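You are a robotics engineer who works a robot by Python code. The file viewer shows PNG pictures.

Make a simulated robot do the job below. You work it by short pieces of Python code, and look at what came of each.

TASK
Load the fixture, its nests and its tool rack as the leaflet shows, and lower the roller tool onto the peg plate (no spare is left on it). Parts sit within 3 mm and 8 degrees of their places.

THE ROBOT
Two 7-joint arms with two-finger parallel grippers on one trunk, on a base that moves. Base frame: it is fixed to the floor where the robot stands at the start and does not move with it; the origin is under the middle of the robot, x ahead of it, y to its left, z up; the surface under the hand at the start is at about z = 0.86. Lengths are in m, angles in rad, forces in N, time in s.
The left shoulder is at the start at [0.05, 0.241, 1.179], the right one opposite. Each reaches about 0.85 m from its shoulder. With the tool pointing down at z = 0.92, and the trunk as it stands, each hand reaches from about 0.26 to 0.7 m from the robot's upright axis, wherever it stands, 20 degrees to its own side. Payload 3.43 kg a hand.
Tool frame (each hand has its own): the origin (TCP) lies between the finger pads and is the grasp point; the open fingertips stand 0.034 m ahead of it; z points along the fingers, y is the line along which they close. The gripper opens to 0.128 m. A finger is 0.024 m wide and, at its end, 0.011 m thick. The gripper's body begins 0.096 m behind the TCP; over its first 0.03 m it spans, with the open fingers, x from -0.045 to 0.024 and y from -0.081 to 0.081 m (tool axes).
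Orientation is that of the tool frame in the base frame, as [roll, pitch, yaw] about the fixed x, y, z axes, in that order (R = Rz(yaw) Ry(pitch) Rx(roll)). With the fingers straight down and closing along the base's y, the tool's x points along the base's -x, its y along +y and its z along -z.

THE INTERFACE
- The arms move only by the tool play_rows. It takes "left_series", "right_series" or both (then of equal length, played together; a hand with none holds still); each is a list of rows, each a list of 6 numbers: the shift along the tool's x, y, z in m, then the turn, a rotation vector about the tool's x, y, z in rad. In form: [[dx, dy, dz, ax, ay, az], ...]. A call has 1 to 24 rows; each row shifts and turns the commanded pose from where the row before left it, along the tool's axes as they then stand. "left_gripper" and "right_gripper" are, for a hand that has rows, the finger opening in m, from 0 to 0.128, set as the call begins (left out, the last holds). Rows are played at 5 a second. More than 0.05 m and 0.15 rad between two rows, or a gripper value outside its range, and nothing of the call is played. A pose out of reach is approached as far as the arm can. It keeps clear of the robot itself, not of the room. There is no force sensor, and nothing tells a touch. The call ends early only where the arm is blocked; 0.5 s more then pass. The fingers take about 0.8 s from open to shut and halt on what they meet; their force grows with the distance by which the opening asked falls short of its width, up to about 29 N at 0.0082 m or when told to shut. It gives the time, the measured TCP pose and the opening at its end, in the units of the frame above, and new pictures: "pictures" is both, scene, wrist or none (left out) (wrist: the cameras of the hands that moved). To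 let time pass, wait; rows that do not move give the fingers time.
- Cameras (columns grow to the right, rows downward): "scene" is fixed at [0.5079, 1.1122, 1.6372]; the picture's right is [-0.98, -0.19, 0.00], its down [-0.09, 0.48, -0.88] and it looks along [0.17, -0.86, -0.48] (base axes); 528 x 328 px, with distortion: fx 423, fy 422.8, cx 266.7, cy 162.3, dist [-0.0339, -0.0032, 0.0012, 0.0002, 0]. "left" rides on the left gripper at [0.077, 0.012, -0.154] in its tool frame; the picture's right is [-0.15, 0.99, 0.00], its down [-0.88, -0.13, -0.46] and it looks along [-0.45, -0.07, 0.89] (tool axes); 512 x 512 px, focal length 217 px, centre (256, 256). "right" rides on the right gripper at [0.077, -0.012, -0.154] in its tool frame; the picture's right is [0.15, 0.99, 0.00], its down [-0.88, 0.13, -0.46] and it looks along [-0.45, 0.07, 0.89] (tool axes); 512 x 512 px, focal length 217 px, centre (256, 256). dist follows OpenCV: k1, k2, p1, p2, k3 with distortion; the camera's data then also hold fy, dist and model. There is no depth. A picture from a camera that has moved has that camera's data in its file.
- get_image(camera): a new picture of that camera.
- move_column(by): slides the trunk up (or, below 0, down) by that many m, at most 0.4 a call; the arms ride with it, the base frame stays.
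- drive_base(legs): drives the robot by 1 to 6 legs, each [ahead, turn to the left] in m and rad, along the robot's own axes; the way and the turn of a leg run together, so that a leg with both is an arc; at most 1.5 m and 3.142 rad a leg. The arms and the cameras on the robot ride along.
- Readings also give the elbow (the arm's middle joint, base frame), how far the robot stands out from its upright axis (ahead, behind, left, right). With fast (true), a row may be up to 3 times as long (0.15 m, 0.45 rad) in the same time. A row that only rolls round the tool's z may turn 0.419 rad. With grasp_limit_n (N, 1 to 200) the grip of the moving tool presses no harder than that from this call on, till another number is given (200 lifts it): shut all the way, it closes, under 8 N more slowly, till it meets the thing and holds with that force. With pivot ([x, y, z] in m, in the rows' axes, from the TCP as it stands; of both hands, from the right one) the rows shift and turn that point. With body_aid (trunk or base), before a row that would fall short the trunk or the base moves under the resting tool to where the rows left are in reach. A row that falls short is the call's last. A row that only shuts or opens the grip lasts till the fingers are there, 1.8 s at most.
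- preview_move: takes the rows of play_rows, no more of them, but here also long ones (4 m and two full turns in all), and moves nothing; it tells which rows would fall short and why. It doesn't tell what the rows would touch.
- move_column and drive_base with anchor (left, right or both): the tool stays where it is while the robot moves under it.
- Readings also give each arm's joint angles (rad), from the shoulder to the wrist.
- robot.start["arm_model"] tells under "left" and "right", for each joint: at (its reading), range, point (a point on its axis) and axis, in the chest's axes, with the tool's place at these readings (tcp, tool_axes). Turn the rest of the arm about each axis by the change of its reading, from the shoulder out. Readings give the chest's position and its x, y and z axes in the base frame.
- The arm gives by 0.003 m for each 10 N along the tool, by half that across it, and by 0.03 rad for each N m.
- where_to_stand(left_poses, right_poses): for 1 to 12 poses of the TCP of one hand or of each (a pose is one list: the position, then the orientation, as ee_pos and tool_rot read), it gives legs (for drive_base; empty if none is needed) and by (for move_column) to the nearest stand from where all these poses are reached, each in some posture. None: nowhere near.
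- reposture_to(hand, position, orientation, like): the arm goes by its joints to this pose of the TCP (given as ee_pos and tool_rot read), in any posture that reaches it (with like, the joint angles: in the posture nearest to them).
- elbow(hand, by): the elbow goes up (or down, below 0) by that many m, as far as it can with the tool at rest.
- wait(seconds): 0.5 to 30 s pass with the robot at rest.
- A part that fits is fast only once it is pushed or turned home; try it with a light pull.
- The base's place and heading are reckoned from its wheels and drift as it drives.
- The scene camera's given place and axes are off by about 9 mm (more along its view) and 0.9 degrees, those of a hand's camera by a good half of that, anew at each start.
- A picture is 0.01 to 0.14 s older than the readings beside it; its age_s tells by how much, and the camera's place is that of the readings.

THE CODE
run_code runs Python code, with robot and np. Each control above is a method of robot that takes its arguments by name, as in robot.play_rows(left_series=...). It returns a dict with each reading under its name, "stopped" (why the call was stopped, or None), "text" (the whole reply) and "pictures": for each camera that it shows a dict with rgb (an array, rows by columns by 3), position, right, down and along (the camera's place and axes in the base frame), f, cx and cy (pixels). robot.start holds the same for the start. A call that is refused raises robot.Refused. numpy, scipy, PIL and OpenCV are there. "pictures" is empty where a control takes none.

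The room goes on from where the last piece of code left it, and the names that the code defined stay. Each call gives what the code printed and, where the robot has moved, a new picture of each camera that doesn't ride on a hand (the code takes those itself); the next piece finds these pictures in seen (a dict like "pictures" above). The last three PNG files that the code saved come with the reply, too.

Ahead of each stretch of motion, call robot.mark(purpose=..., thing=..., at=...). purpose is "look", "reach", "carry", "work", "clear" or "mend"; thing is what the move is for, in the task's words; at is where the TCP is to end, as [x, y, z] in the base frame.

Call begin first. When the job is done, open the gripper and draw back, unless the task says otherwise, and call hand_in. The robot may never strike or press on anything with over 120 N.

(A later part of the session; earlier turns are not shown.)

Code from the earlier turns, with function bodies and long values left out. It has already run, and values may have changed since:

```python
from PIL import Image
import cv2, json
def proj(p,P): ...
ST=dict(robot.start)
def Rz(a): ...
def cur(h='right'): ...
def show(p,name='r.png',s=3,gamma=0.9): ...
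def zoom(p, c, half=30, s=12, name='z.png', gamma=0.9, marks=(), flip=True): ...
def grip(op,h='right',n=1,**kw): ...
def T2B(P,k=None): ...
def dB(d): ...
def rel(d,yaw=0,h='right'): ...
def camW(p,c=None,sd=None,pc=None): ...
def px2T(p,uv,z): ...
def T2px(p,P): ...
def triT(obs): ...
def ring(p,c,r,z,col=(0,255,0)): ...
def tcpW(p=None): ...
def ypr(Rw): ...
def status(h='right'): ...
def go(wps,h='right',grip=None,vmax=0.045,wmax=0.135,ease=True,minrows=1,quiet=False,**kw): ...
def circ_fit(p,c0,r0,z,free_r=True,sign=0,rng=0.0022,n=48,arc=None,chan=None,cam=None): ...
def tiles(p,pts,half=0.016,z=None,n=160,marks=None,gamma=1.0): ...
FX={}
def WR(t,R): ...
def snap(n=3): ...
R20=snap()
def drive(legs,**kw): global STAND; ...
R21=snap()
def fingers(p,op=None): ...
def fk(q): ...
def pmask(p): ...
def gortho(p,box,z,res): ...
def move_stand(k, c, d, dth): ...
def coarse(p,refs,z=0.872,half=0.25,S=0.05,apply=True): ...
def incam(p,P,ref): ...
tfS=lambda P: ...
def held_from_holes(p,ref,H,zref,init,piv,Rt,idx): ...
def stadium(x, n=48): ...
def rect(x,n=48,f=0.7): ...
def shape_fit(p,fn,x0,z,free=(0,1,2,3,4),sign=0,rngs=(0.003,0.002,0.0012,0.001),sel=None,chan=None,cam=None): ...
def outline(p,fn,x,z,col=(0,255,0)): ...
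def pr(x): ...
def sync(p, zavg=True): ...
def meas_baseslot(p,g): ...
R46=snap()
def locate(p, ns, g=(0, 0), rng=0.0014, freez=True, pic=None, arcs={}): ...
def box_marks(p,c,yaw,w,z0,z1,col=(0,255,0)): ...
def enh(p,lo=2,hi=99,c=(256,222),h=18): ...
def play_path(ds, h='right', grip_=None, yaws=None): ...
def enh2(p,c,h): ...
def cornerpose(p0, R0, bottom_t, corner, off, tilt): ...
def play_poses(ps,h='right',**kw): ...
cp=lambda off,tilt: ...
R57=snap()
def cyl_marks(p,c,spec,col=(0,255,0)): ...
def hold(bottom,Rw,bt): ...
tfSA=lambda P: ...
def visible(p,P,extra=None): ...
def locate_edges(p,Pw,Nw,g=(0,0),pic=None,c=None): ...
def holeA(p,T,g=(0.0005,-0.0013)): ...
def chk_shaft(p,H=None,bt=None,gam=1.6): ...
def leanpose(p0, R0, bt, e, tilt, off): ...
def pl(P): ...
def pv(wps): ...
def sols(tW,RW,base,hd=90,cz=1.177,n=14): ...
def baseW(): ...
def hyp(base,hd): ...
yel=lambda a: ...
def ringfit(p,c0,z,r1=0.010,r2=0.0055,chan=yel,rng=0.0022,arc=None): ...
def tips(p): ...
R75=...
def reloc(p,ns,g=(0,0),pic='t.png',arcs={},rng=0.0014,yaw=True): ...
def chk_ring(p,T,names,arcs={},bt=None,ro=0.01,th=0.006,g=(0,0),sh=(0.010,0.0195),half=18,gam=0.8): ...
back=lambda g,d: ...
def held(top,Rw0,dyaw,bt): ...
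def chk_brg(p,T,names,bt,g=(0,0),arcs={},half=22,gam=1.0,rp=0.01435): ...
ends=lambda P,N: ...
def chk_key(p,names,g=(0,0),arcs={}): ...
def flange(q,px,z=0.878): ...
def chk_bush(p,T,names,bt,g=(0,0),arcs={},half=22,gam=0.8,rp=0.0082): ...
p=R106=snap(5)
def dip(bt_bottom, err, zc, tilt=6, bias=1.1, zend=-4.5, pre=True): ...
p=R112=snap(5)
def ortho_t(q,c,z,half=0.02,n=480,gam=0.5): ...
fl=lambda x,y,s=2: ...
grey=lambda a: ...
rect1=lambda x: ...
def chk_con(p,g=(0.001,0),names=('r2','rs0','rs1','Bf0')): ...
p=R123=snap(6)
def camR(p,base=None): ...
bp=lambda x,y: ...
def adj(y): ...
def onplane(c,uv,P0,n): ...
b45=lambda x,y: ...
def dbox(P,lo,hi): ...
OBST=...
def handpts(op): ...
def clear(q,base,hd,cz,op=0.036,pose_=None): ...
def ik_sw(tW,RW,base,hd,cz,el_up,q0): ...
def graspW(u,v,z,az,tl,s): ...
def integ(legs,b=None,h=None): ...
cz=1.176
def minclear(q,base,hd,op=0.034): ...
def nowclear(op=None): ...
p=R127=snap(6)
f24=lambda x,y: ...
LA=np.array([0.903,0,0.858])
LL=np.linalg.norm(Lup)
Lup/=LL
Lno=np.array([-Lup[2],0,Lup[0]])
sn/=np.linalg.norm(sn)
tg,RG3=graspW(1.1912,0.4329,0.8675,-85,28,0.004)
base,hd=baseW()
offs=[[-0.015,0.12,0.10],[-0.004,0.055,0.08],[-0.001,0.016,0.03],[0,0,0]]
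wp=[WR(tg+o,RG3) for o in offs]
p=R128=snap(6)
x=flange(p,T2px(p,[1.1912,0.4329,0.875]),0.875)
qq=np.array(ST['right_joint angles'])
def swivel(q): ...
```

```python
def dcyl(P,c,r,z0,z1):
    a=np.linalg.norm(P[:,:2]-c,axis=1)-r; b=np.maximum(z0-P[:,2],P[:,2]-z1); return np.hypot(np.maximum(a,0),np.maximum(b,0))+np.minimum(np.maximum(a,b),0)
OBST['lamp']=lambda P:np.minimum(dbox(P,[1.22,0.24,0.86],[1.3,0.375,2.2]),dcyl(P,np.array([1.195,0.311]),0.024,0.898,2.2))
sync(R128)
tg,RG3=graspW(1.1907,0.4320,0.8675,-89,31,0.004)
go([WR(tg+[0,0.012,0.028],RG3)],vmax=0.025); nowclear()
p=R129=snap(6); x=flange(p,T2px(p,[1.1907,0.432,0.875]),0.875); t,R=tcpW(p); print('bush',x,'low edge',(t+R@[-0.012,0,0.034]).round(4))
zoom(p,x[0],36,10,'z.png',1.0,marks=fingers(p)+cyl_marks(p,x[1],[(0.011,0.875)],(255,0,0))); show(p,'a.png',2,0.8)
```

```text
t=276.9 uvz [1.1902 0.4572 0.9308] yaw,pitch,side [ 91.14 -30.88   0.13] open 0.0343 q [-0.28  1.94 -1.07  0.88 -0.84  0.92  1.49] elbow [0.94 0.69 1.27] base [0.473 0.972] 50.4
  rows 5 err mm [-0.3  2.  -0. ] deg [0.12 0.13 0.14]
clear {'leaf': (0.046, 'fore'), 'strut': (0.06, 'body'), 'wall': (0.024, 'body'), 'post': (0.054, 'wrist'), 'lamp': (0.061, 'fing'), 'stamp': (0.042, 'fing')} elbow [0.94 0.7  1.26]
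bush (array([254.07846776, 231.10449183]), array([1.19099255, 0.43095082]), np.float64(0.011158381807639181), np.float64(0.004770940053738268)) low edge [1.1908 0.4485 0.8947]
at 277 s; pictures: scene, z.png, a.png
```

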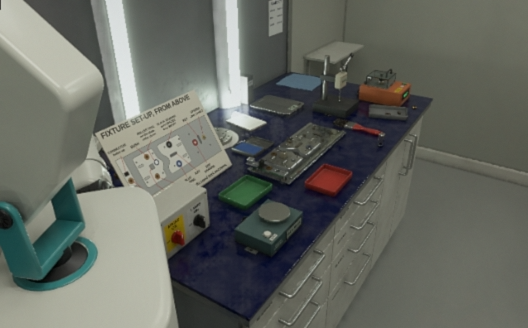

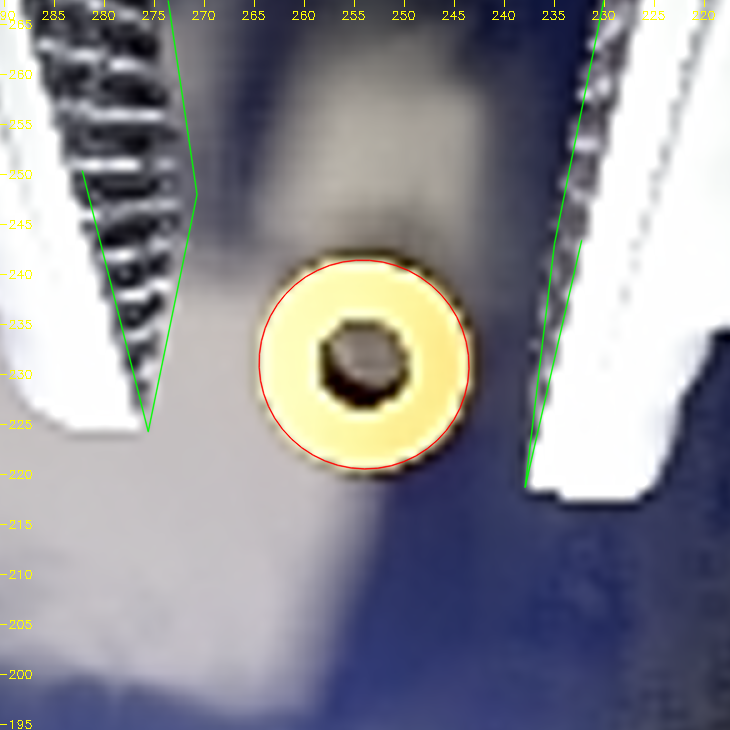

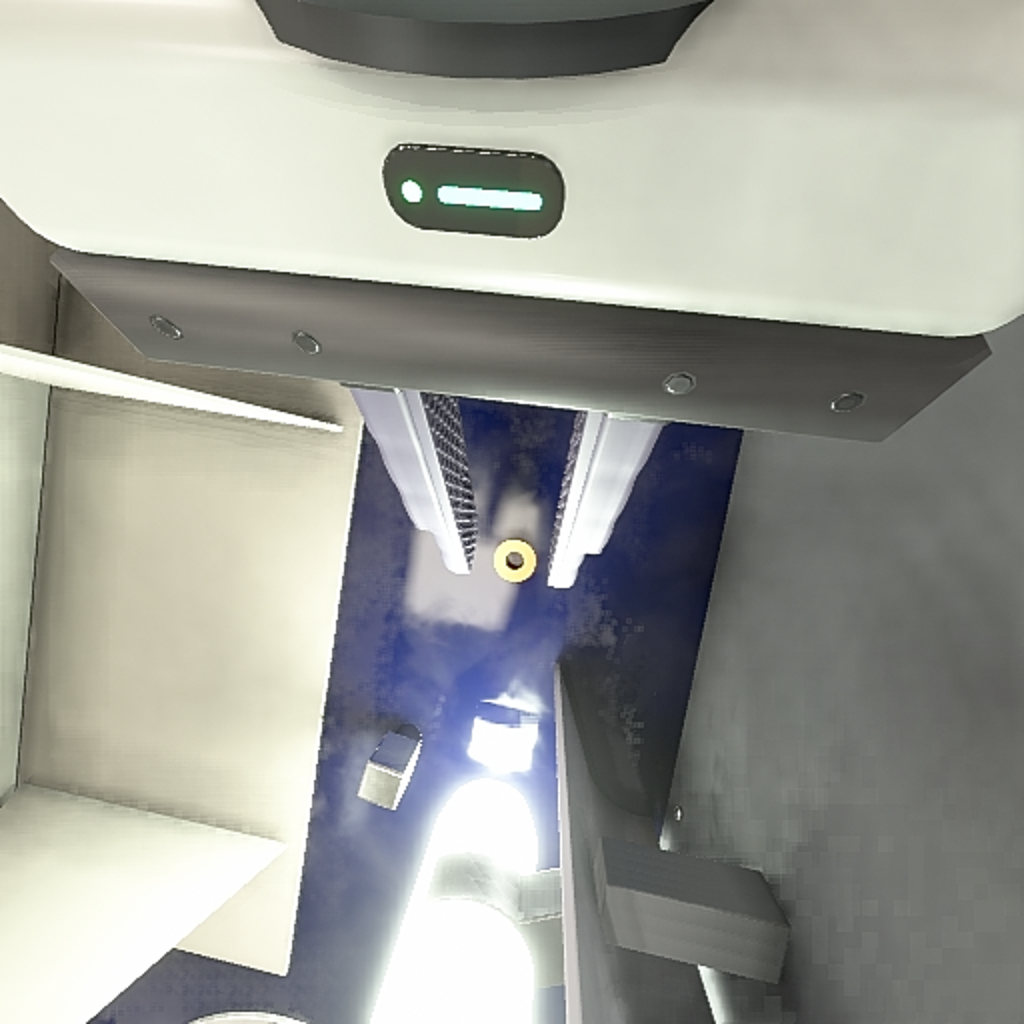

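```python
ok=go([rel([0.0002,-0.0135,-0.0275])],vmax=0.012); nowclear()
p=R130=snap(4); t,R=tcpW(p); x=flange(p,T2px(p,[1.191,0.431,0.875]),0.875); print('bush',x,'low edge',(t+R@[-0.012,0,0.034]).round(4))
zoom(p,x[0],36,10,'z.png',1.0,marks=fingers(p)+cyl_marks(p,x[1],[(0.011,0.875)],(255,0,0)));
```

```text
t=278.1 uvz [1.1895 0.4438 0.9049] yaw,pitch,side [ 9.120e+01 -3.088e+01  3.000e-02] open 0.0343 q [-0.3   1.85 -1.04  0.8  -0.86  0.91  1.47] elbow [0.94 0.68 1.24] base [0.473 0.972] 50.4
  rows 5 err mm [-1.2  2.   1.6] deg [0.12 0.03 0.2 ]
clear {'leaf': (0.025, 'fore'), 'strut': (0.051, 'body'), 'wall': (0.024, 'body'), 'post': (0.061, 'wrist'), 'lamp': (0.048, 'fing'), 'stamp': (0.027, 'body')} elbow [0.94 0.69 1.24]
bush (array([253.32101202, 241.28084271]), array([1.19021055, 0.43132994]), np.float64(0.01111011530969521), np.float64(0.004713932715366844)) low edge [1.1895 0.4347 0.8688]
at 278 s; pictures: scene, z.png
```

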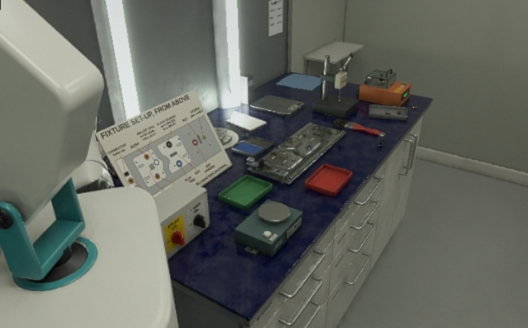

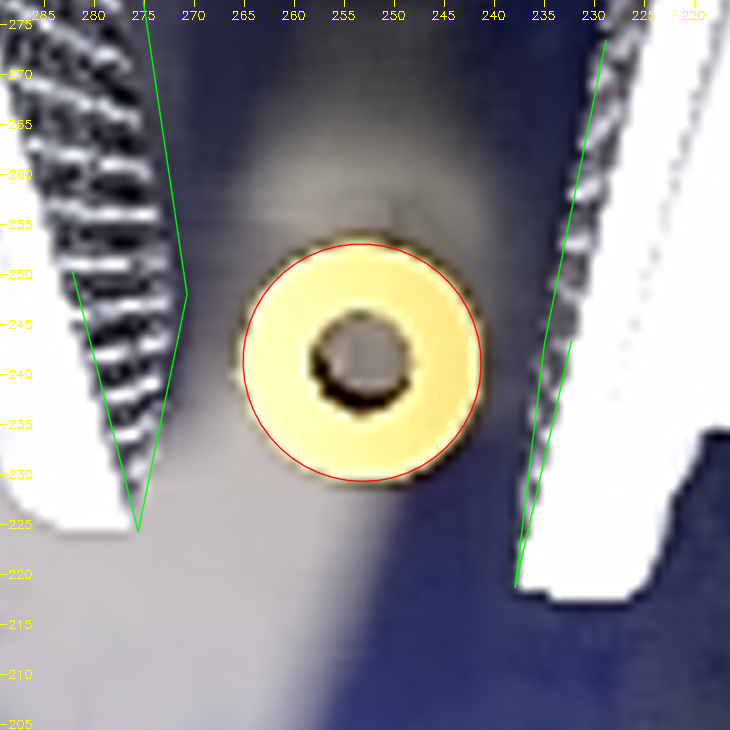

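```python
play_path([[0.0004,0,-0.002]])
grip(0)
p=R131=snap(4); t,R=tcpW(p); x=flange(p,T2px(p,[1.190,0.431,0.875]),0.875); c=px2T(p,x[0],0.875); BUt=R.T@(c-t); RW131=R; BUb=BUt+R.T@np.array([0,0,-0.015]); print('low edge',(t+R@[-0.012,0,0.034]).round(4),BUt)
robot.mark(purpose='carry',thing='bush',at=[float(x) for x in T2B([0.69,0.05,0.925])])
assert ST['right_opening']>0.019
go([rel([0,0.010,0.03]),rel([-0.004,0.05,0.088]),rel([-0.015,0.12,0.112]),rel([-0.045,0.19,0.12])],vmax=0.035); nowclear()
p=R132=snap(4); t,R=tcpW(p); P=t+R@BUt
zoom(p,T2px(p,P),24,10,'z.png',1.0,marks=cyl_marks(p,P,[(0.011,P[2]),(0.0048,P[2])],(255,0,0))); show(p,'a.png',2,0.8)
```

```text
t=278.7 uvz [1.1898 0.4429 0.9026] yaw,pitch,side [ 91.14 -30.88   0.13] open 0.0343 q [-0.31  1.84 -1.03  0.79 -0.87  0.91  1.48] elbow [0.94 0.68 1.23] base [0.473 0.972] 50.4
  err mm [-1.3  1.2  1.3]
opening 0.0209 t 279.2
low edge [1.1887 0.4352 0.8659] [-0.00450504  0.00029043  0.02791752]
t=281.5 uvz [1.1444 0.6328 1.0226] yaw,pitch,side [ 9.12e+01 -3.10e+01  3.00e-02] open 0.0204 q [-0.24  2.46 -0.92  1.55 -0.9   0.98  1.9 ] elbow [0.9  0.77 1.39] base [0.473 0.972] 50.4
  rows 9 err mm [-1.7  1.1  1.3] deg [0.   0.03 0.2 ]
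clear {'wall': (0.071, 'body'), 'post': (0.058, 'body')} elbow [0.89 0.78 1.4 ]
at 281 s; pictures: scene, z.png, a.png
```

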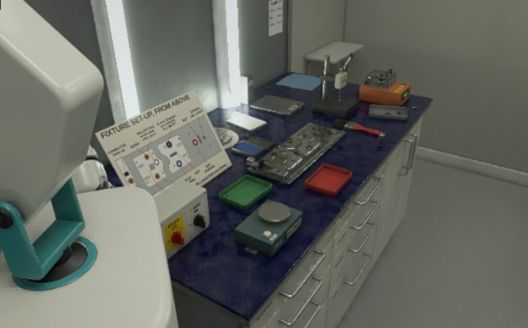

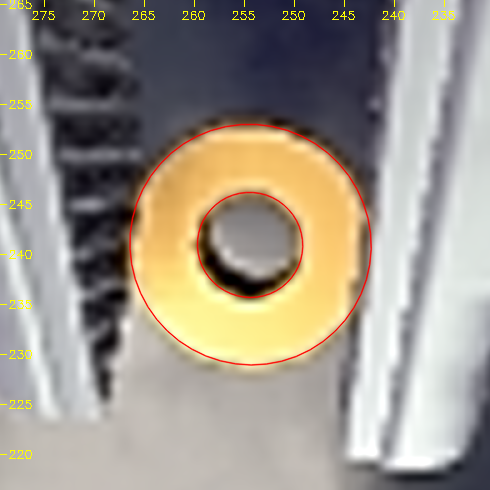

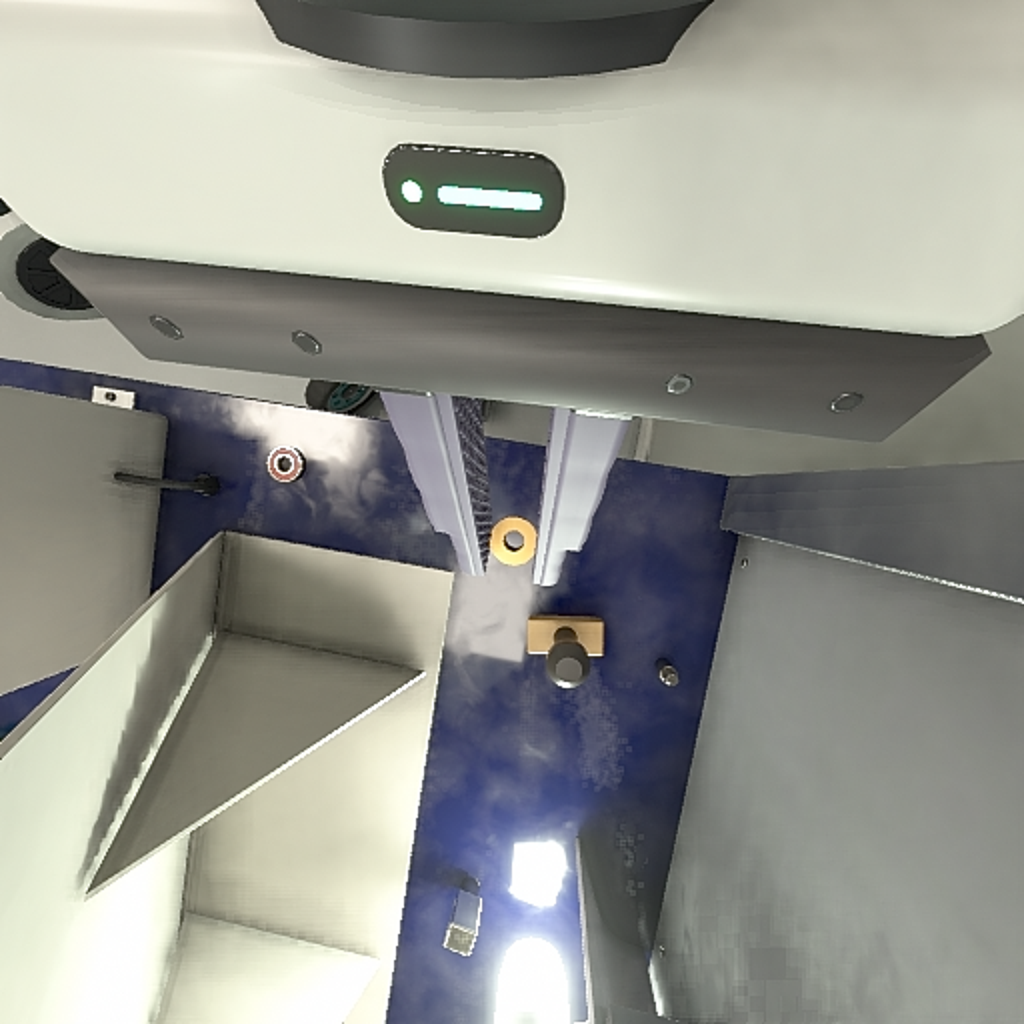

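```python
base,hd=baseW(); Q=Rz(np.radians(hd))
ttr=Q@np.array([0.30,-0.50,1.12])+[*base,0]; Rtr=Rz(np.radians(49))@RW131; print(ttr,ypr(Rtr))
wp=[WR([1.10,0.76,1.07],Rz(np.radians(20))@RW131),WR(ttr,Rtr)]
print(pv(wp))
def hypR(base,hd):
    b,h=baseW(); Q=Rz(np.radians(h-hd))
    return lambda t,R:WR(Q@(np.asarray(t)-[base[0],base[1],0])+[b[0],b[1],0],Q@R)
TN=FX['Bbn'][0]
for bs in ((0.05,-0.1),(0.11,-0.2),(0.05,-0.2),(0.11,-0.3)):
    f=hypR(bs,90)
    for az in (0,-15,20):
        Rw=Rz(np.radians(az+89))@RW131; print(bs,az,pv(wp+[f(TN+[0,0,0.05]-Rw@BUt,Rw),f(TN+[0,0,0.005]-Rw@BUt,Rw)])[:80])
```

```text
[1.04932389 0.88456514 1.12      ] [ 1.4033e+02 -3.0970e+01  1.1000e-01]
OK
(0.05, -0.1) 0 OK
(0.05, -0.1) -15 OK
(0.05, -0.1) 20 OK
(0.11, -0.2) 0 OK
(0.11, -0.2) -15 OK
(0.11, -0.2) 20 OK
(0.05, -0.2) 0 OK
(0.05, -0.2) -15 OK
(0.05, -0.2) 20 OK
(0.11, -0.3) 0 OK
(0.11, -0.3) -15 OK
(0.11, -0.3) 20 OK
at 281 s; pictures: scene
```

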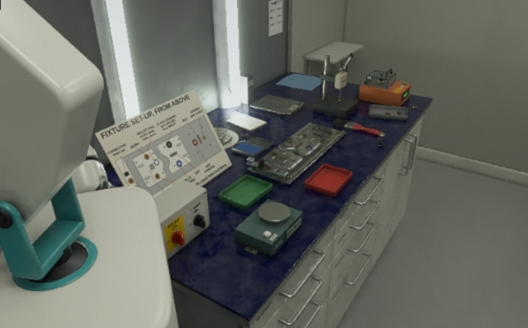

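```python
go(wp); nowclear()
legs=[[-0.02,-0.862],[-0.165,0],[-0.3456,1.553],[-0.90,0]]; integ(legs)
drive(legs)
p=R133=snap(5); coarse(p,[R75,R112,R21,R20,R106],z=0.88); status(); show(p,'a.png',2,0.8)
```

```text
t=283.7 uvz [1.0469 0.8867 1.1221] yaw,pitch,side [ 1.4033e+02 -3.0770e+01  8.0000e-02] open 0.0204 q [ 0.21  2.28 -0.06  2.16 -1.36  1.58  2.03] elbow [0.86 0.68 1.38] base [0.473 0.972] 50.4
  rows 9 err mm [-2.4  2.1  2.1] deg [0.15 0.13 0.01]
clear {} elbow [0.86 0.69 1.38]
  -> [0.455 0.963] 1.1
  -> [0.29 0.96] 1.1
  -> [0.072 0.738] 90.0
  -> [ 0.072 -0.162] 90.0
t=295.3 uvz [0.5696 0.1233 1.1205] yaw,pitch,side [-179.19  -30.83    0.23] open 0.0204 q [ 0.22  2.28 -0.06  2.16 -1.36  1.58  2.03] elbow [ 0.56 -0.15  1.38] base [ 0.08  -0.186] 90.7
coarse shift mm [-1.3 10.1] deg -1.25 score 0.28
t=295.3 uvz [0.5682 0.1382 1.1205] yaw,pitch,side [179.56 -30.83   0.23] open 0.0204 q [ 0.22  2.28 -0.06  2.16 -1.36  1.58  2.03] elbow [ 0.55 -0.14  1.38] base [ 0.072 -0.16 ] 89.5
at 295 s; pictures: scene, a.png
```

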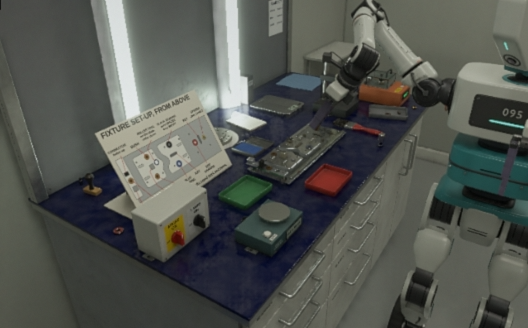

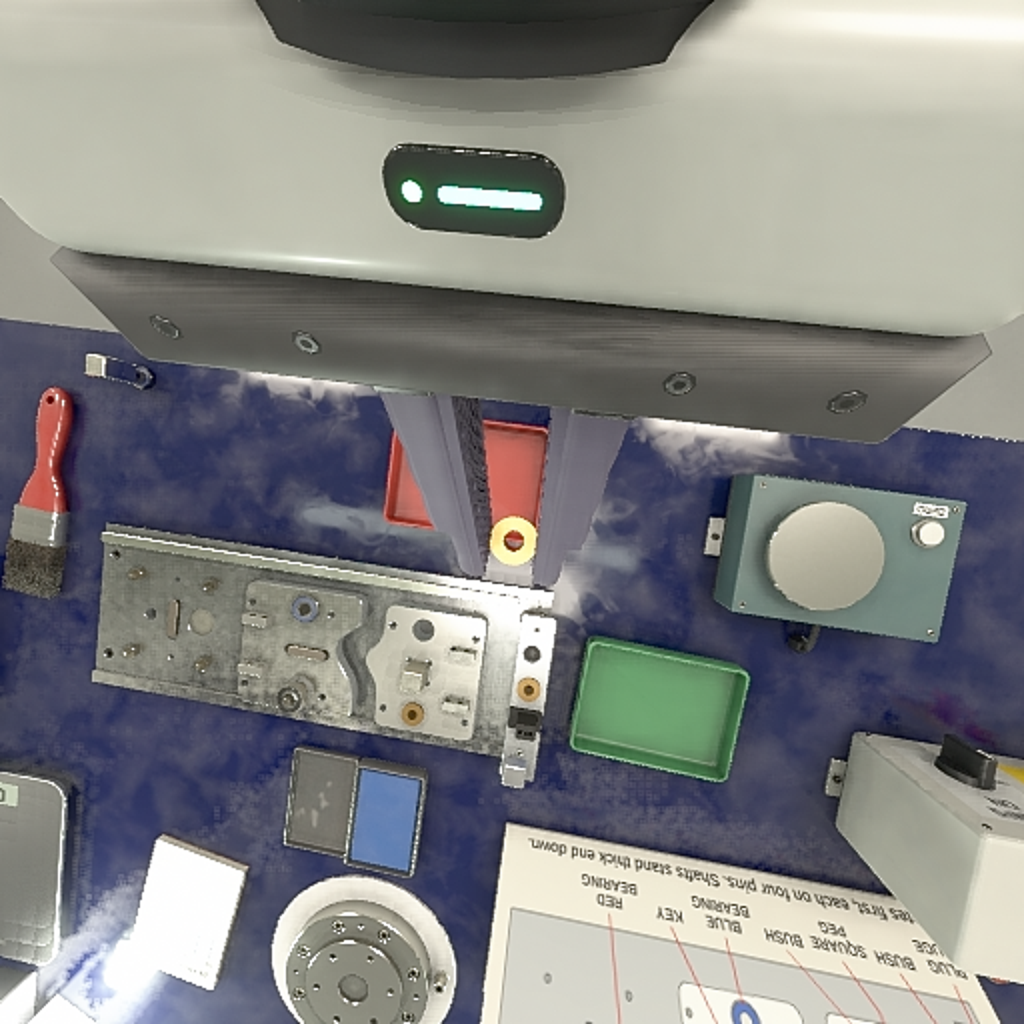

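```python
FX['bF']=(np.array([0.7803,0.0505,0.8935]),0.0048,1); FX['bR']=(np.array([0.7346,0.1573,0.9025]),0.0048,1); FX['blue']=(np.array([0.6943,-0.0669,0.8955]),0.006,1)
reloc(R133,['Bbn','r2','bF','bR','blue'],rng=0.003); sync(R133)
Rw=Rz(np.radians(89))@RW131
wp=[hold([0.66,0.075,0.99],Rw,BUt),hold(TN+[-0.004,0,0.048],Rw,BUt),hold(TN+[0,0,0.015+0.008],Rw,BUt)]
print(pv(wp+[hold(TN+[0,0,0.004],Rw,BUt)]))
go(wp)
p=R134=snap(5); show(p,'a.png',2); d=chk_bush(p,TN,['bF','Bf0','Bf1','An2','r2'],BUt,rp=0.0108)
```

```text
locate [ 1.51 -0.6  -0.7 ] yaw 1.07 res px [-0.8  1.7 -0.8  2.1  0.3 -0.2  1.4 -1.6  0.  -0.1]
OK
t=297.1 uvz [0.6871 0.0542 0.941 ] yaw,pitch,side [-179.76  -31.      0.27] open 0.0204 q [ 0.55  2.19 -1.09  2.24 -1.99  1.08  2.  ] elbow [ 0.57 -0.19  1.32] base [ 0.066 -0.147] 88.4
  rows 7 err mm [0.4 2.5 0.7] deg [-0.17 -0.03 -0.09]
locate [ 1.52 -0.52 -3.41] yaw -0.22 res px [ 0.3 -0.1  2.5  0.   0.1 -0.4 -3.7 -0.  -1.2  2.3]
in hand [-0.14  0.06] 0.00493
bottom rel [-1.8   0.42 12.87] tcp-cmd [-0.3  0.2  1.5] open 0.0204
at 297 s; pictures: scene, a.png, t.png, z.png
```

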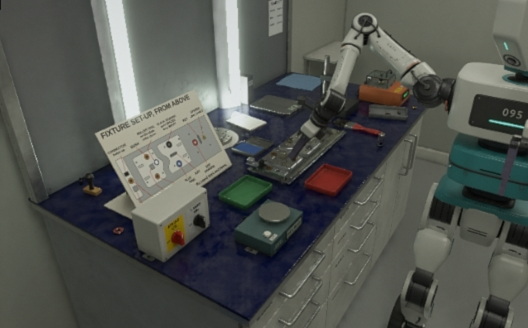

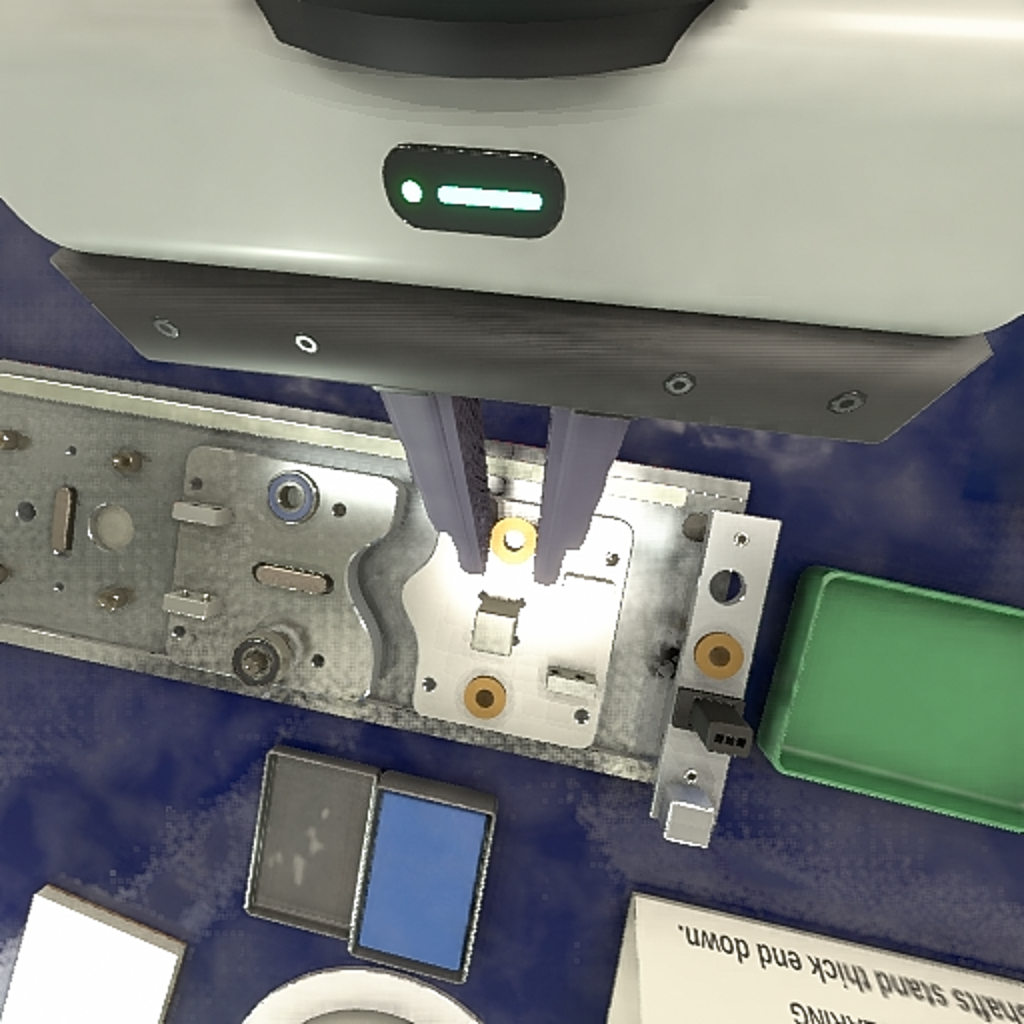

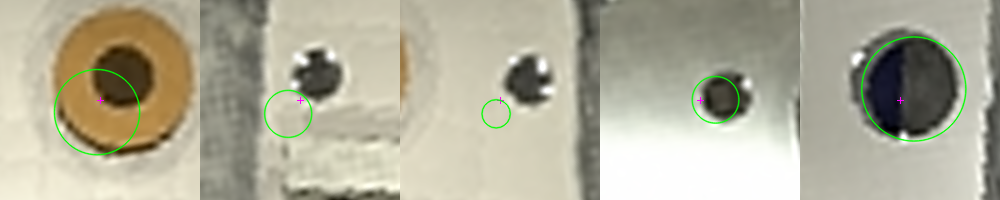

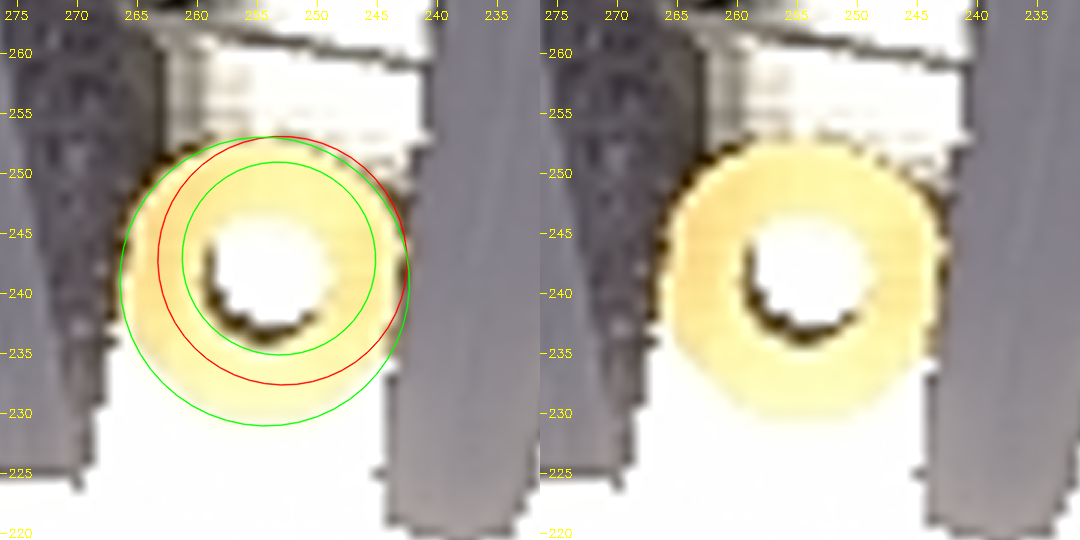

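```python
def autoloc(p,ns,S=0.009,pic='t.png'):
    cam=camW(p); g=np.log(np.asarray(p['rgb'],np.float32).mean(2)+12); th=np.linspace(0,2*np.pi,20,endpoint=False); D=np.stack([np.cos(th),np.sin(th),0*th],1)
    gs=np.arange(-S,S+1e-9,0.0005); G=np.stack(np.meshgrid(gs,gs,indexing='ij'),-1).reshape(-1,2); G3=np.c_[G,np.zeros(len(G))]
    M=np.array([FX[k][0] for k in ns]); ctr=M.mean(0); best=None
    for a in np.radians(np.arange(-2,2.01,0.5)):
        sc=0
        for k,P in zip(ns,(M-ctr)@Rz(a).T+ctr):
            r=FX[k][1]; v=[]
            for rr in(r-0.0009,r+0.0009):
                uv=proj(cam,P+G3[:,None]+D*rr).astype(np.float32); v.append(cv2.remap(g,uv[...,0],uv[...,1],cv2.INTER_LINEAR))
            sc=sc+np.tanh((v[1]-v[0])/0.25).mean(1)
        i=sc.argmax()
        if best is None or sc[i]>best[0]: best=(sc[i],a,G[i])
    print('search',round(best[0]/len(ns),2),np.degrees(best[1]),best[2]*1000)
    move_stand(p['stand'],ctr[:2]+best[2],-best[2],-best[1]); return reloc(p,ns,pic=pic)
p=R134; autoloc(p,['bF','Bf0','Bf1','An2','Af2','r2','bR']); status()
d=chk_bush(p,TN,['bF','Bf0','Bf1','An2','Af2','r2'],BUt,rp=0.0108)
```

```text
search 0.96 -1.0 [ 3.  -3.5]
locate [-0.43  0.09  0.77] yaw 0.14 res px [-0.2  0.6 -0.3  0.3 -0.5  0.1  0.2  0.1  0.4 -0.7 -0.  -0.3  0.4 -0.2]
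t=297.1 uvz [0.6845 0.0566 0.941 ] yaw,pitch,side [-178.9   -31.      0.27] open 0.0204 q [ 0.55  2.19 -1.09  2.24 -1.99  1.08  2.  ] elbow [ 0.57 -0.19  1.32] base [ 0.067 -0.154] 89.3
locate [ 0.18 -0.07  0.58] yaw -0.11 res px [-0.1  0.5 -0.1  0.1 -0.4  0.1  0.1  0.1  0.4 -0.6  0.1 -0.7]
in hand [-0.13  0.06] 0.00493
bottom rel [-3.02  2.62  8.89] tcp-cmd [-0.3  0.2  1.5] open 0.0204
at 297 s; pictures: t.png, z.png
```

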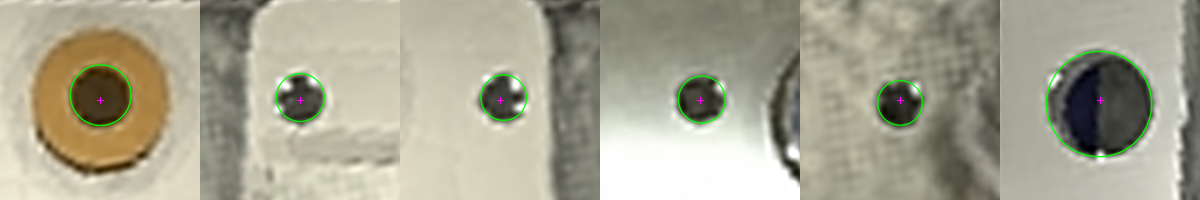

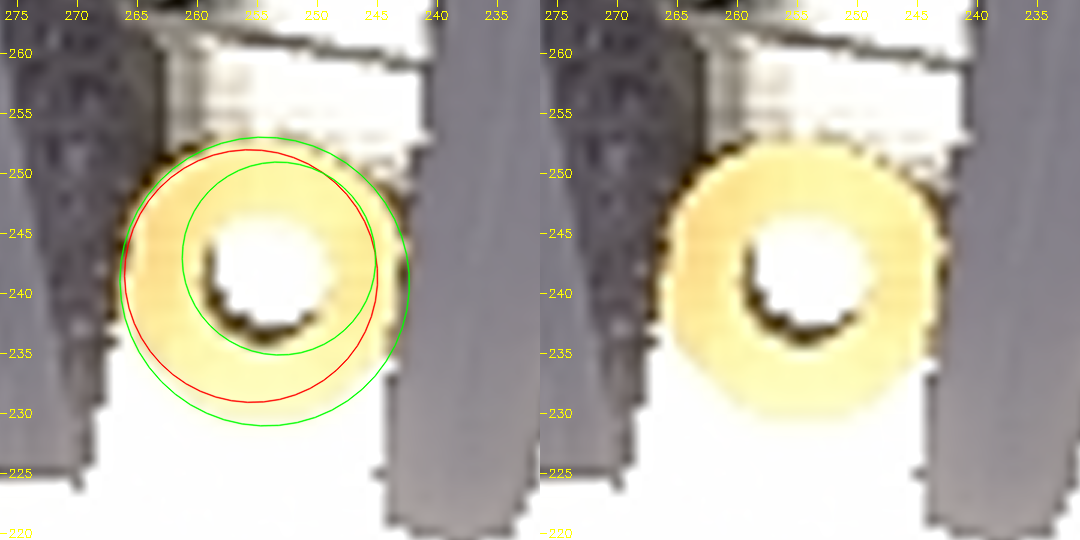

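```python
ims=[]
for q in (R46,R57,R112,R106,R123):
    c,r,e=circ_fit(q,TN,0.0108,0.891,rng=0.003); ims.append(tiles(q,[np.r_[c,0.891]],half=0.014,n=280,gamma=1.0)); print((camW(q)['position']-TN).round(3),r)
Image.fromarray(np.hstack(ims)).save('b.png')
play_path([[0.002,-0.0018,-0.002],[0.003,-0.0026,-0.005],[0.003,-0.0026,-0.008]])
p=R135=snap(5); d=chk_bush(p,TN,['bF','Bf0','Bf1','An2','Af2','r2'],BUt,rp=0.0108)
```

```text
[0.116 0.006 0.214] 0.0107507753088652
[ 0.131 -0.058  0.281] 0.01064386500314919
[0.108 0.115 0.214] 0.010646677870768008
[0.159 0.008 0.203] 0.01077442672110825
[0.14  0.118 0.247] 0.010723952027941944
t=298.2 uvz [0.6865 0.0526 0.9329] yaw,pitch,side [-178.79  -30.94    0.27] open 0.0204 q [ 0.55  2.18 -1.12  2.23 -2.02  1.05  2.02] elbow [ 0.57 -0.19  1.32] base [ 0.067 -0.154] 89.3
  err mm [-0.6  1.   0.6]
locate [-0.29 -0.15  0.33] yaw -0.07 res px [-0.2  0.7 -0.2 -0.  -0.2  0.   0.1  0.2  0.3 -0.4  0.3 -0.3]
in hand [ 0.15 -0.03] 0.00472
bottom rel [0.3  0.14 0.89] tcp-cmd [-0.4  0.2  1.2] open 0.0204
at 298 s; pictures: scene, b.png, t.png, z.png
```

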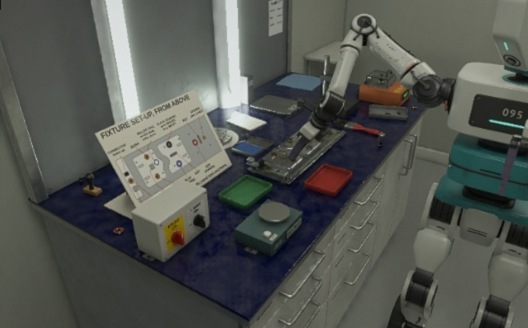

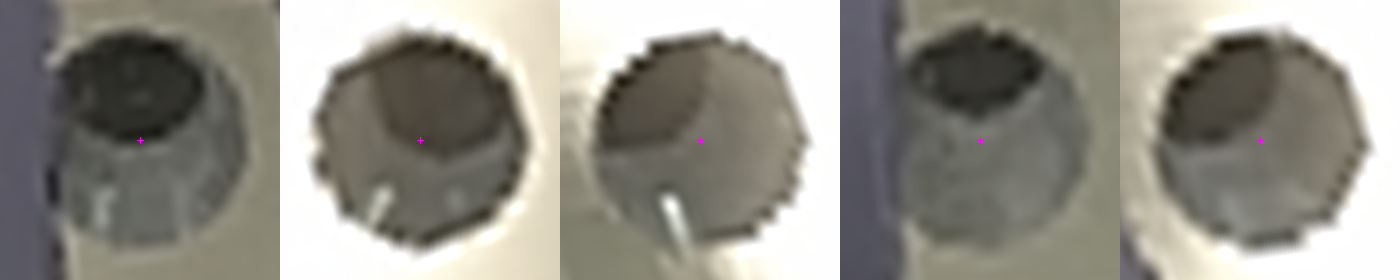

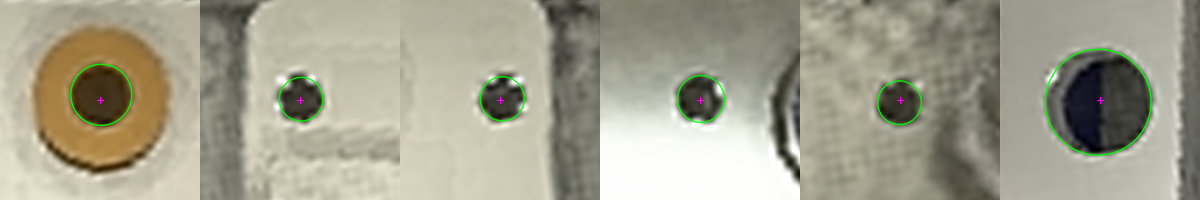

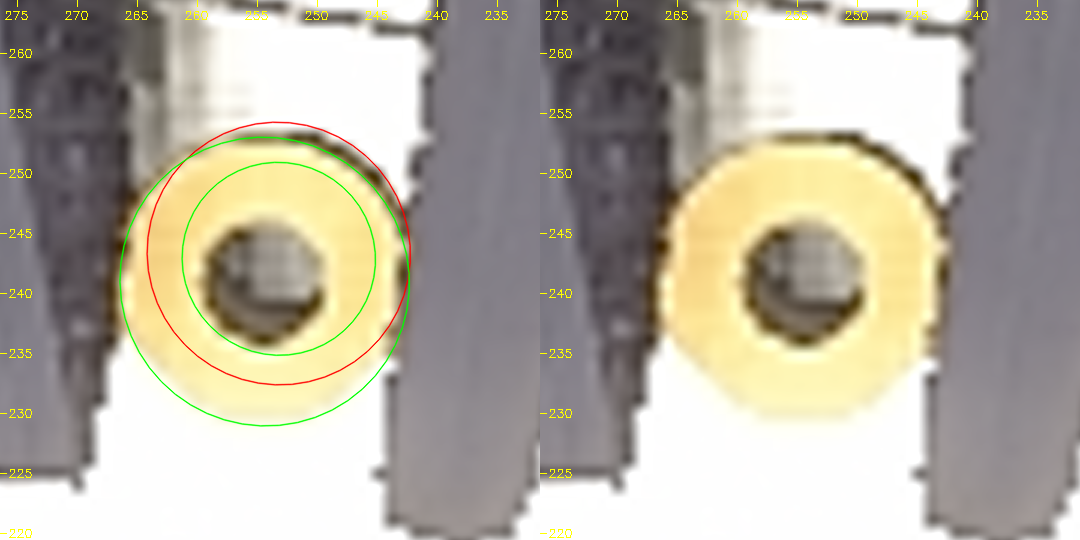

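```python
play_path([[-0.0001,-0.0001,-0.003],[-0.0001,-0.0001,-0.0055]])
robot.mark(purpose='clear',thing='bush',at=[float(x) for x in cur('right')[0]+dB([-0.015,0,0.04])])
grip(0.030)
go([rel([-0.012,0,0.035])],minrows=3)
p=R136=snap(5); f=locate(p,['bF','Bf0','Bf1','An2','Af2','r2'],rng=0.002); H=f(TN)
for z in (0.892,0.8935,0.896):
    c,r,e=circ_fit(p,H,0.0048,z,rng=0.0018,sign=1); c1,r1,e=circ_fit(p,H,0.011,z,rng=0.0018,sign=-1,chan=yel); print(z,((c-H[:2])*1000).round(2),r,((c1-H[:2])*1000).round(2),r1)
mk=cyl_marks(p,H,[(0.011,H[2]+0.0025),(0.0048,H[2]+0.0025)])
c=T2px(p,H); Image.fromarray(np.hstack([zoom(p,c,20,13,None,1.5,marks=mk),zoom(p,c,20,13,None,1.5)])).save('z.png')
```

```text
t=298.8 uvz [0.6867 0.0533 0.9274] yaw,pitch,side [-1.787e+02 -3.117e+01  1.300e-01] open 0.0204 q [ 0.54  2.17 -1.13  2.23 -2.05  1.05  2.04] elbow [ 0.57 -0.19  1.32] base [ 0.067 -0.154] 89.3
  err mm [-0.3  1.8  0.6]
opening 0.0298 t 299.5
t=300.6 uvz [0.6743 0.0529 0.961 ] yaw,pitch,side [-178.84  -30.88    0.18] open 0.0293 q [ 0.57  2.24 -1.05  2.28 -1.93  1.1   1.98] elbow [ 0.56 -0.2   1.33] base [ 0.067 -0.154] 89.3
  rows 3 err mm [-0.8  1.4 -0.8] deg [-0.07  0.08 -0.03]
locate [-0.75  0.76 -1.73] yaw -0.14 res px [-0.2  0.6 -0.1 -0.1 -0.2  0.2  0.2  0.   0.4 -0.2  0.1 -0.2]
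0.892 [ 0.46 -0.12] 0.0048703609835421225 [0.3  0.01] 0.01065929010691963
0.8935 [ 0.19 -0.06] 0.004850663761540205 [0.06 0.08] 0.010593516045977096
0.896 [-0.21  0.06] 0.004792638303203426 [-0.35  0.19] 0.010480406835299222
at 301 s; pictures: scene, z.png
```

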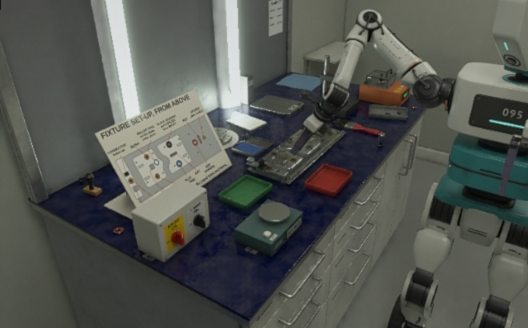

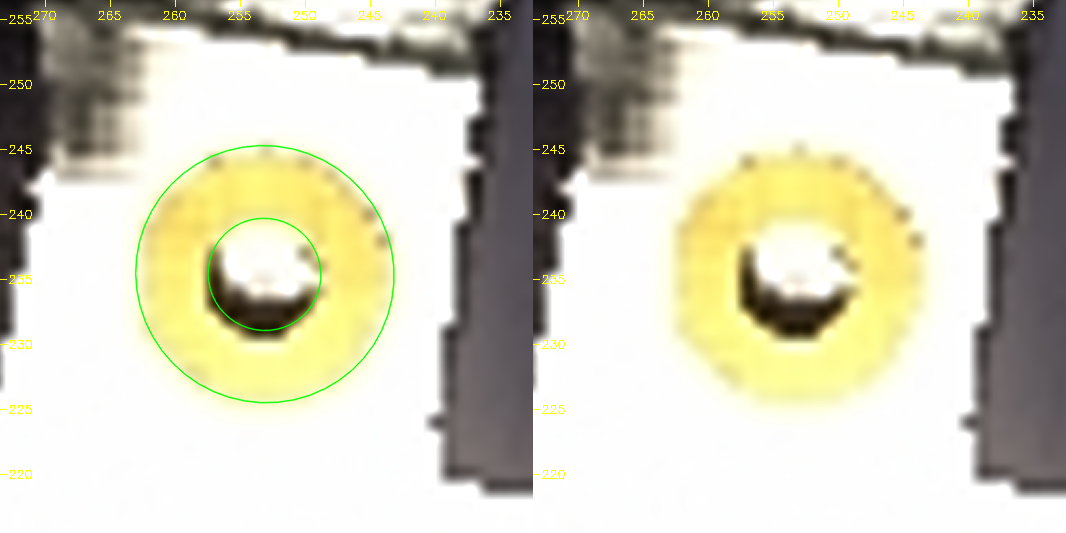

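```python
ims=[];obs=[]
for q in (R127,R132,R128,R129,R131):
    c=T2px(q,[1.144,0.3185,0.902]); 
    x=shape_fit(q,rect,[1.144,0.3185,np.radians(-5),0.019,0.019],0.902,rngs=(0.003,0.002,0.0015,0.001),sign=-1); print(x[:2].round(4),np.degrees(x[2]).round(1),(x[3:]*1000).round(1),camW(q)['position'].round(3)); obs.append((q,T2px(q,[*x[:2],0.902])))
    mk=[outline(q,rect1,x,0.902,(255,0,0)),outline(q,rect1,x,0.876,(0,255,0)),ring(q,x,0.0078,0.86,(255,255,0))]
    ims.append(zoom(q,T2px(q,[1.144,0.3185,0.885]),28,7,None,1.2,marks=mk))
print(triT(obs))
Image.fromarray(np.vstack([np.hstack(ims[:3]),np.hstack(ims[3:]+[ims[0]*0])])).save('z.png')
```

```text
[1.1449 0.3179] -7.1 [20.7 20.7] [1.157 0.643 1.183]
[1.1446 0.3181] -9.4 [20.7 19.4] [1.155 0.648 1.191]
[1.1448 0.3164] -9.7 [20.7 19.2] [1.197 0.504 1.151]
[1.1455 0.3155] -11.5 [20.9 18.5] [1.201 0.472 1.099]
[1.1442 0.3165] -11.9 [21.2 18. ] [1.2   0.459 1.071]
(array([1.14432923, 0.31425997, 0.89926337]), [array([ 0.4, -0.2]), array([ 0.2, -0.4]), array([-0.1, -0. ]), array([0.3, 1. ]), array([-1.2, -0.2])])
at 301 s; pictures: z.png
```

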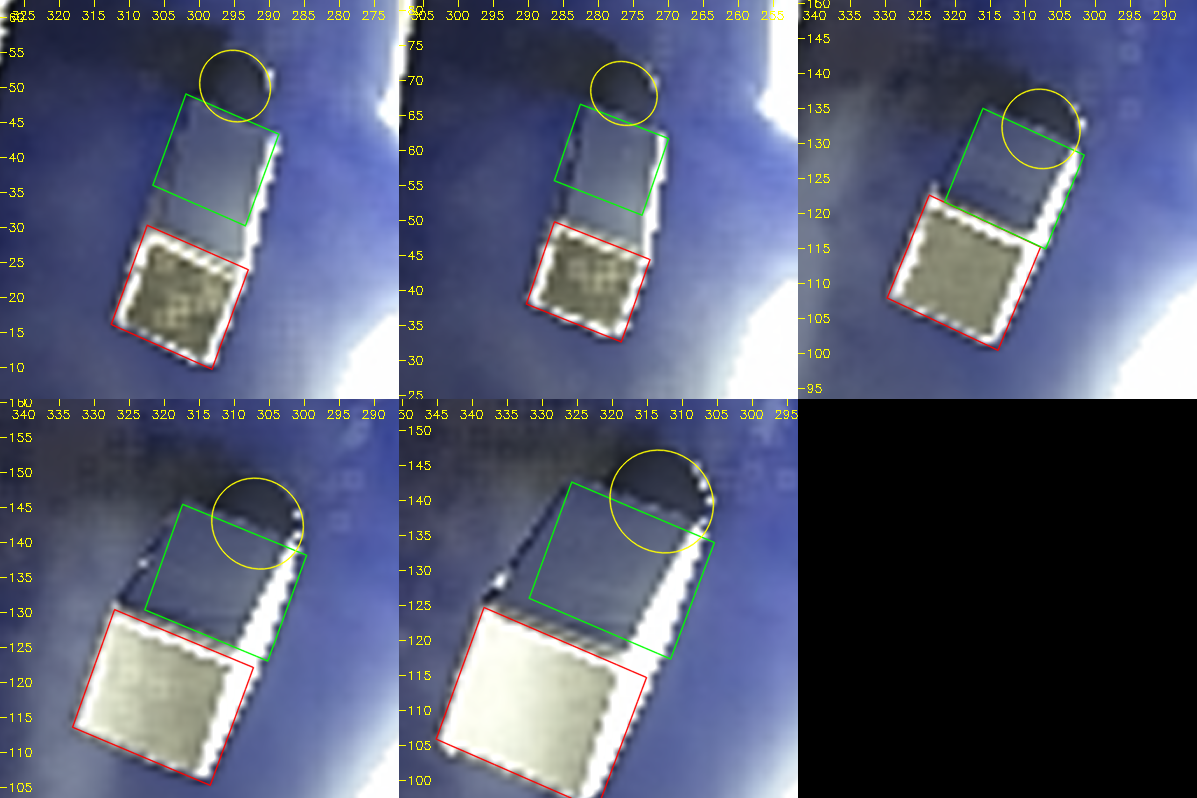

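```python
ims=[]
for q in (R132,R128,R129,R131):
    mk=[ring(q,[1.195,0.311],0.022,z,(255,0,0)) for z in (0.905,0.93,0.95,0.97)]
    ims.append(zoom(q,T2px(q,[1.19,0.311,0.925]),55,4,None,6.0,marks=mk))
Image.fromarray(np.vstack([np.hstack(ims[:2]),np.hstack(ims[2:])])).save('z.png')
show(R131,'a.png',2.2,2.0)
```

```text
at 301 s; pictures: z.png, a.png
```

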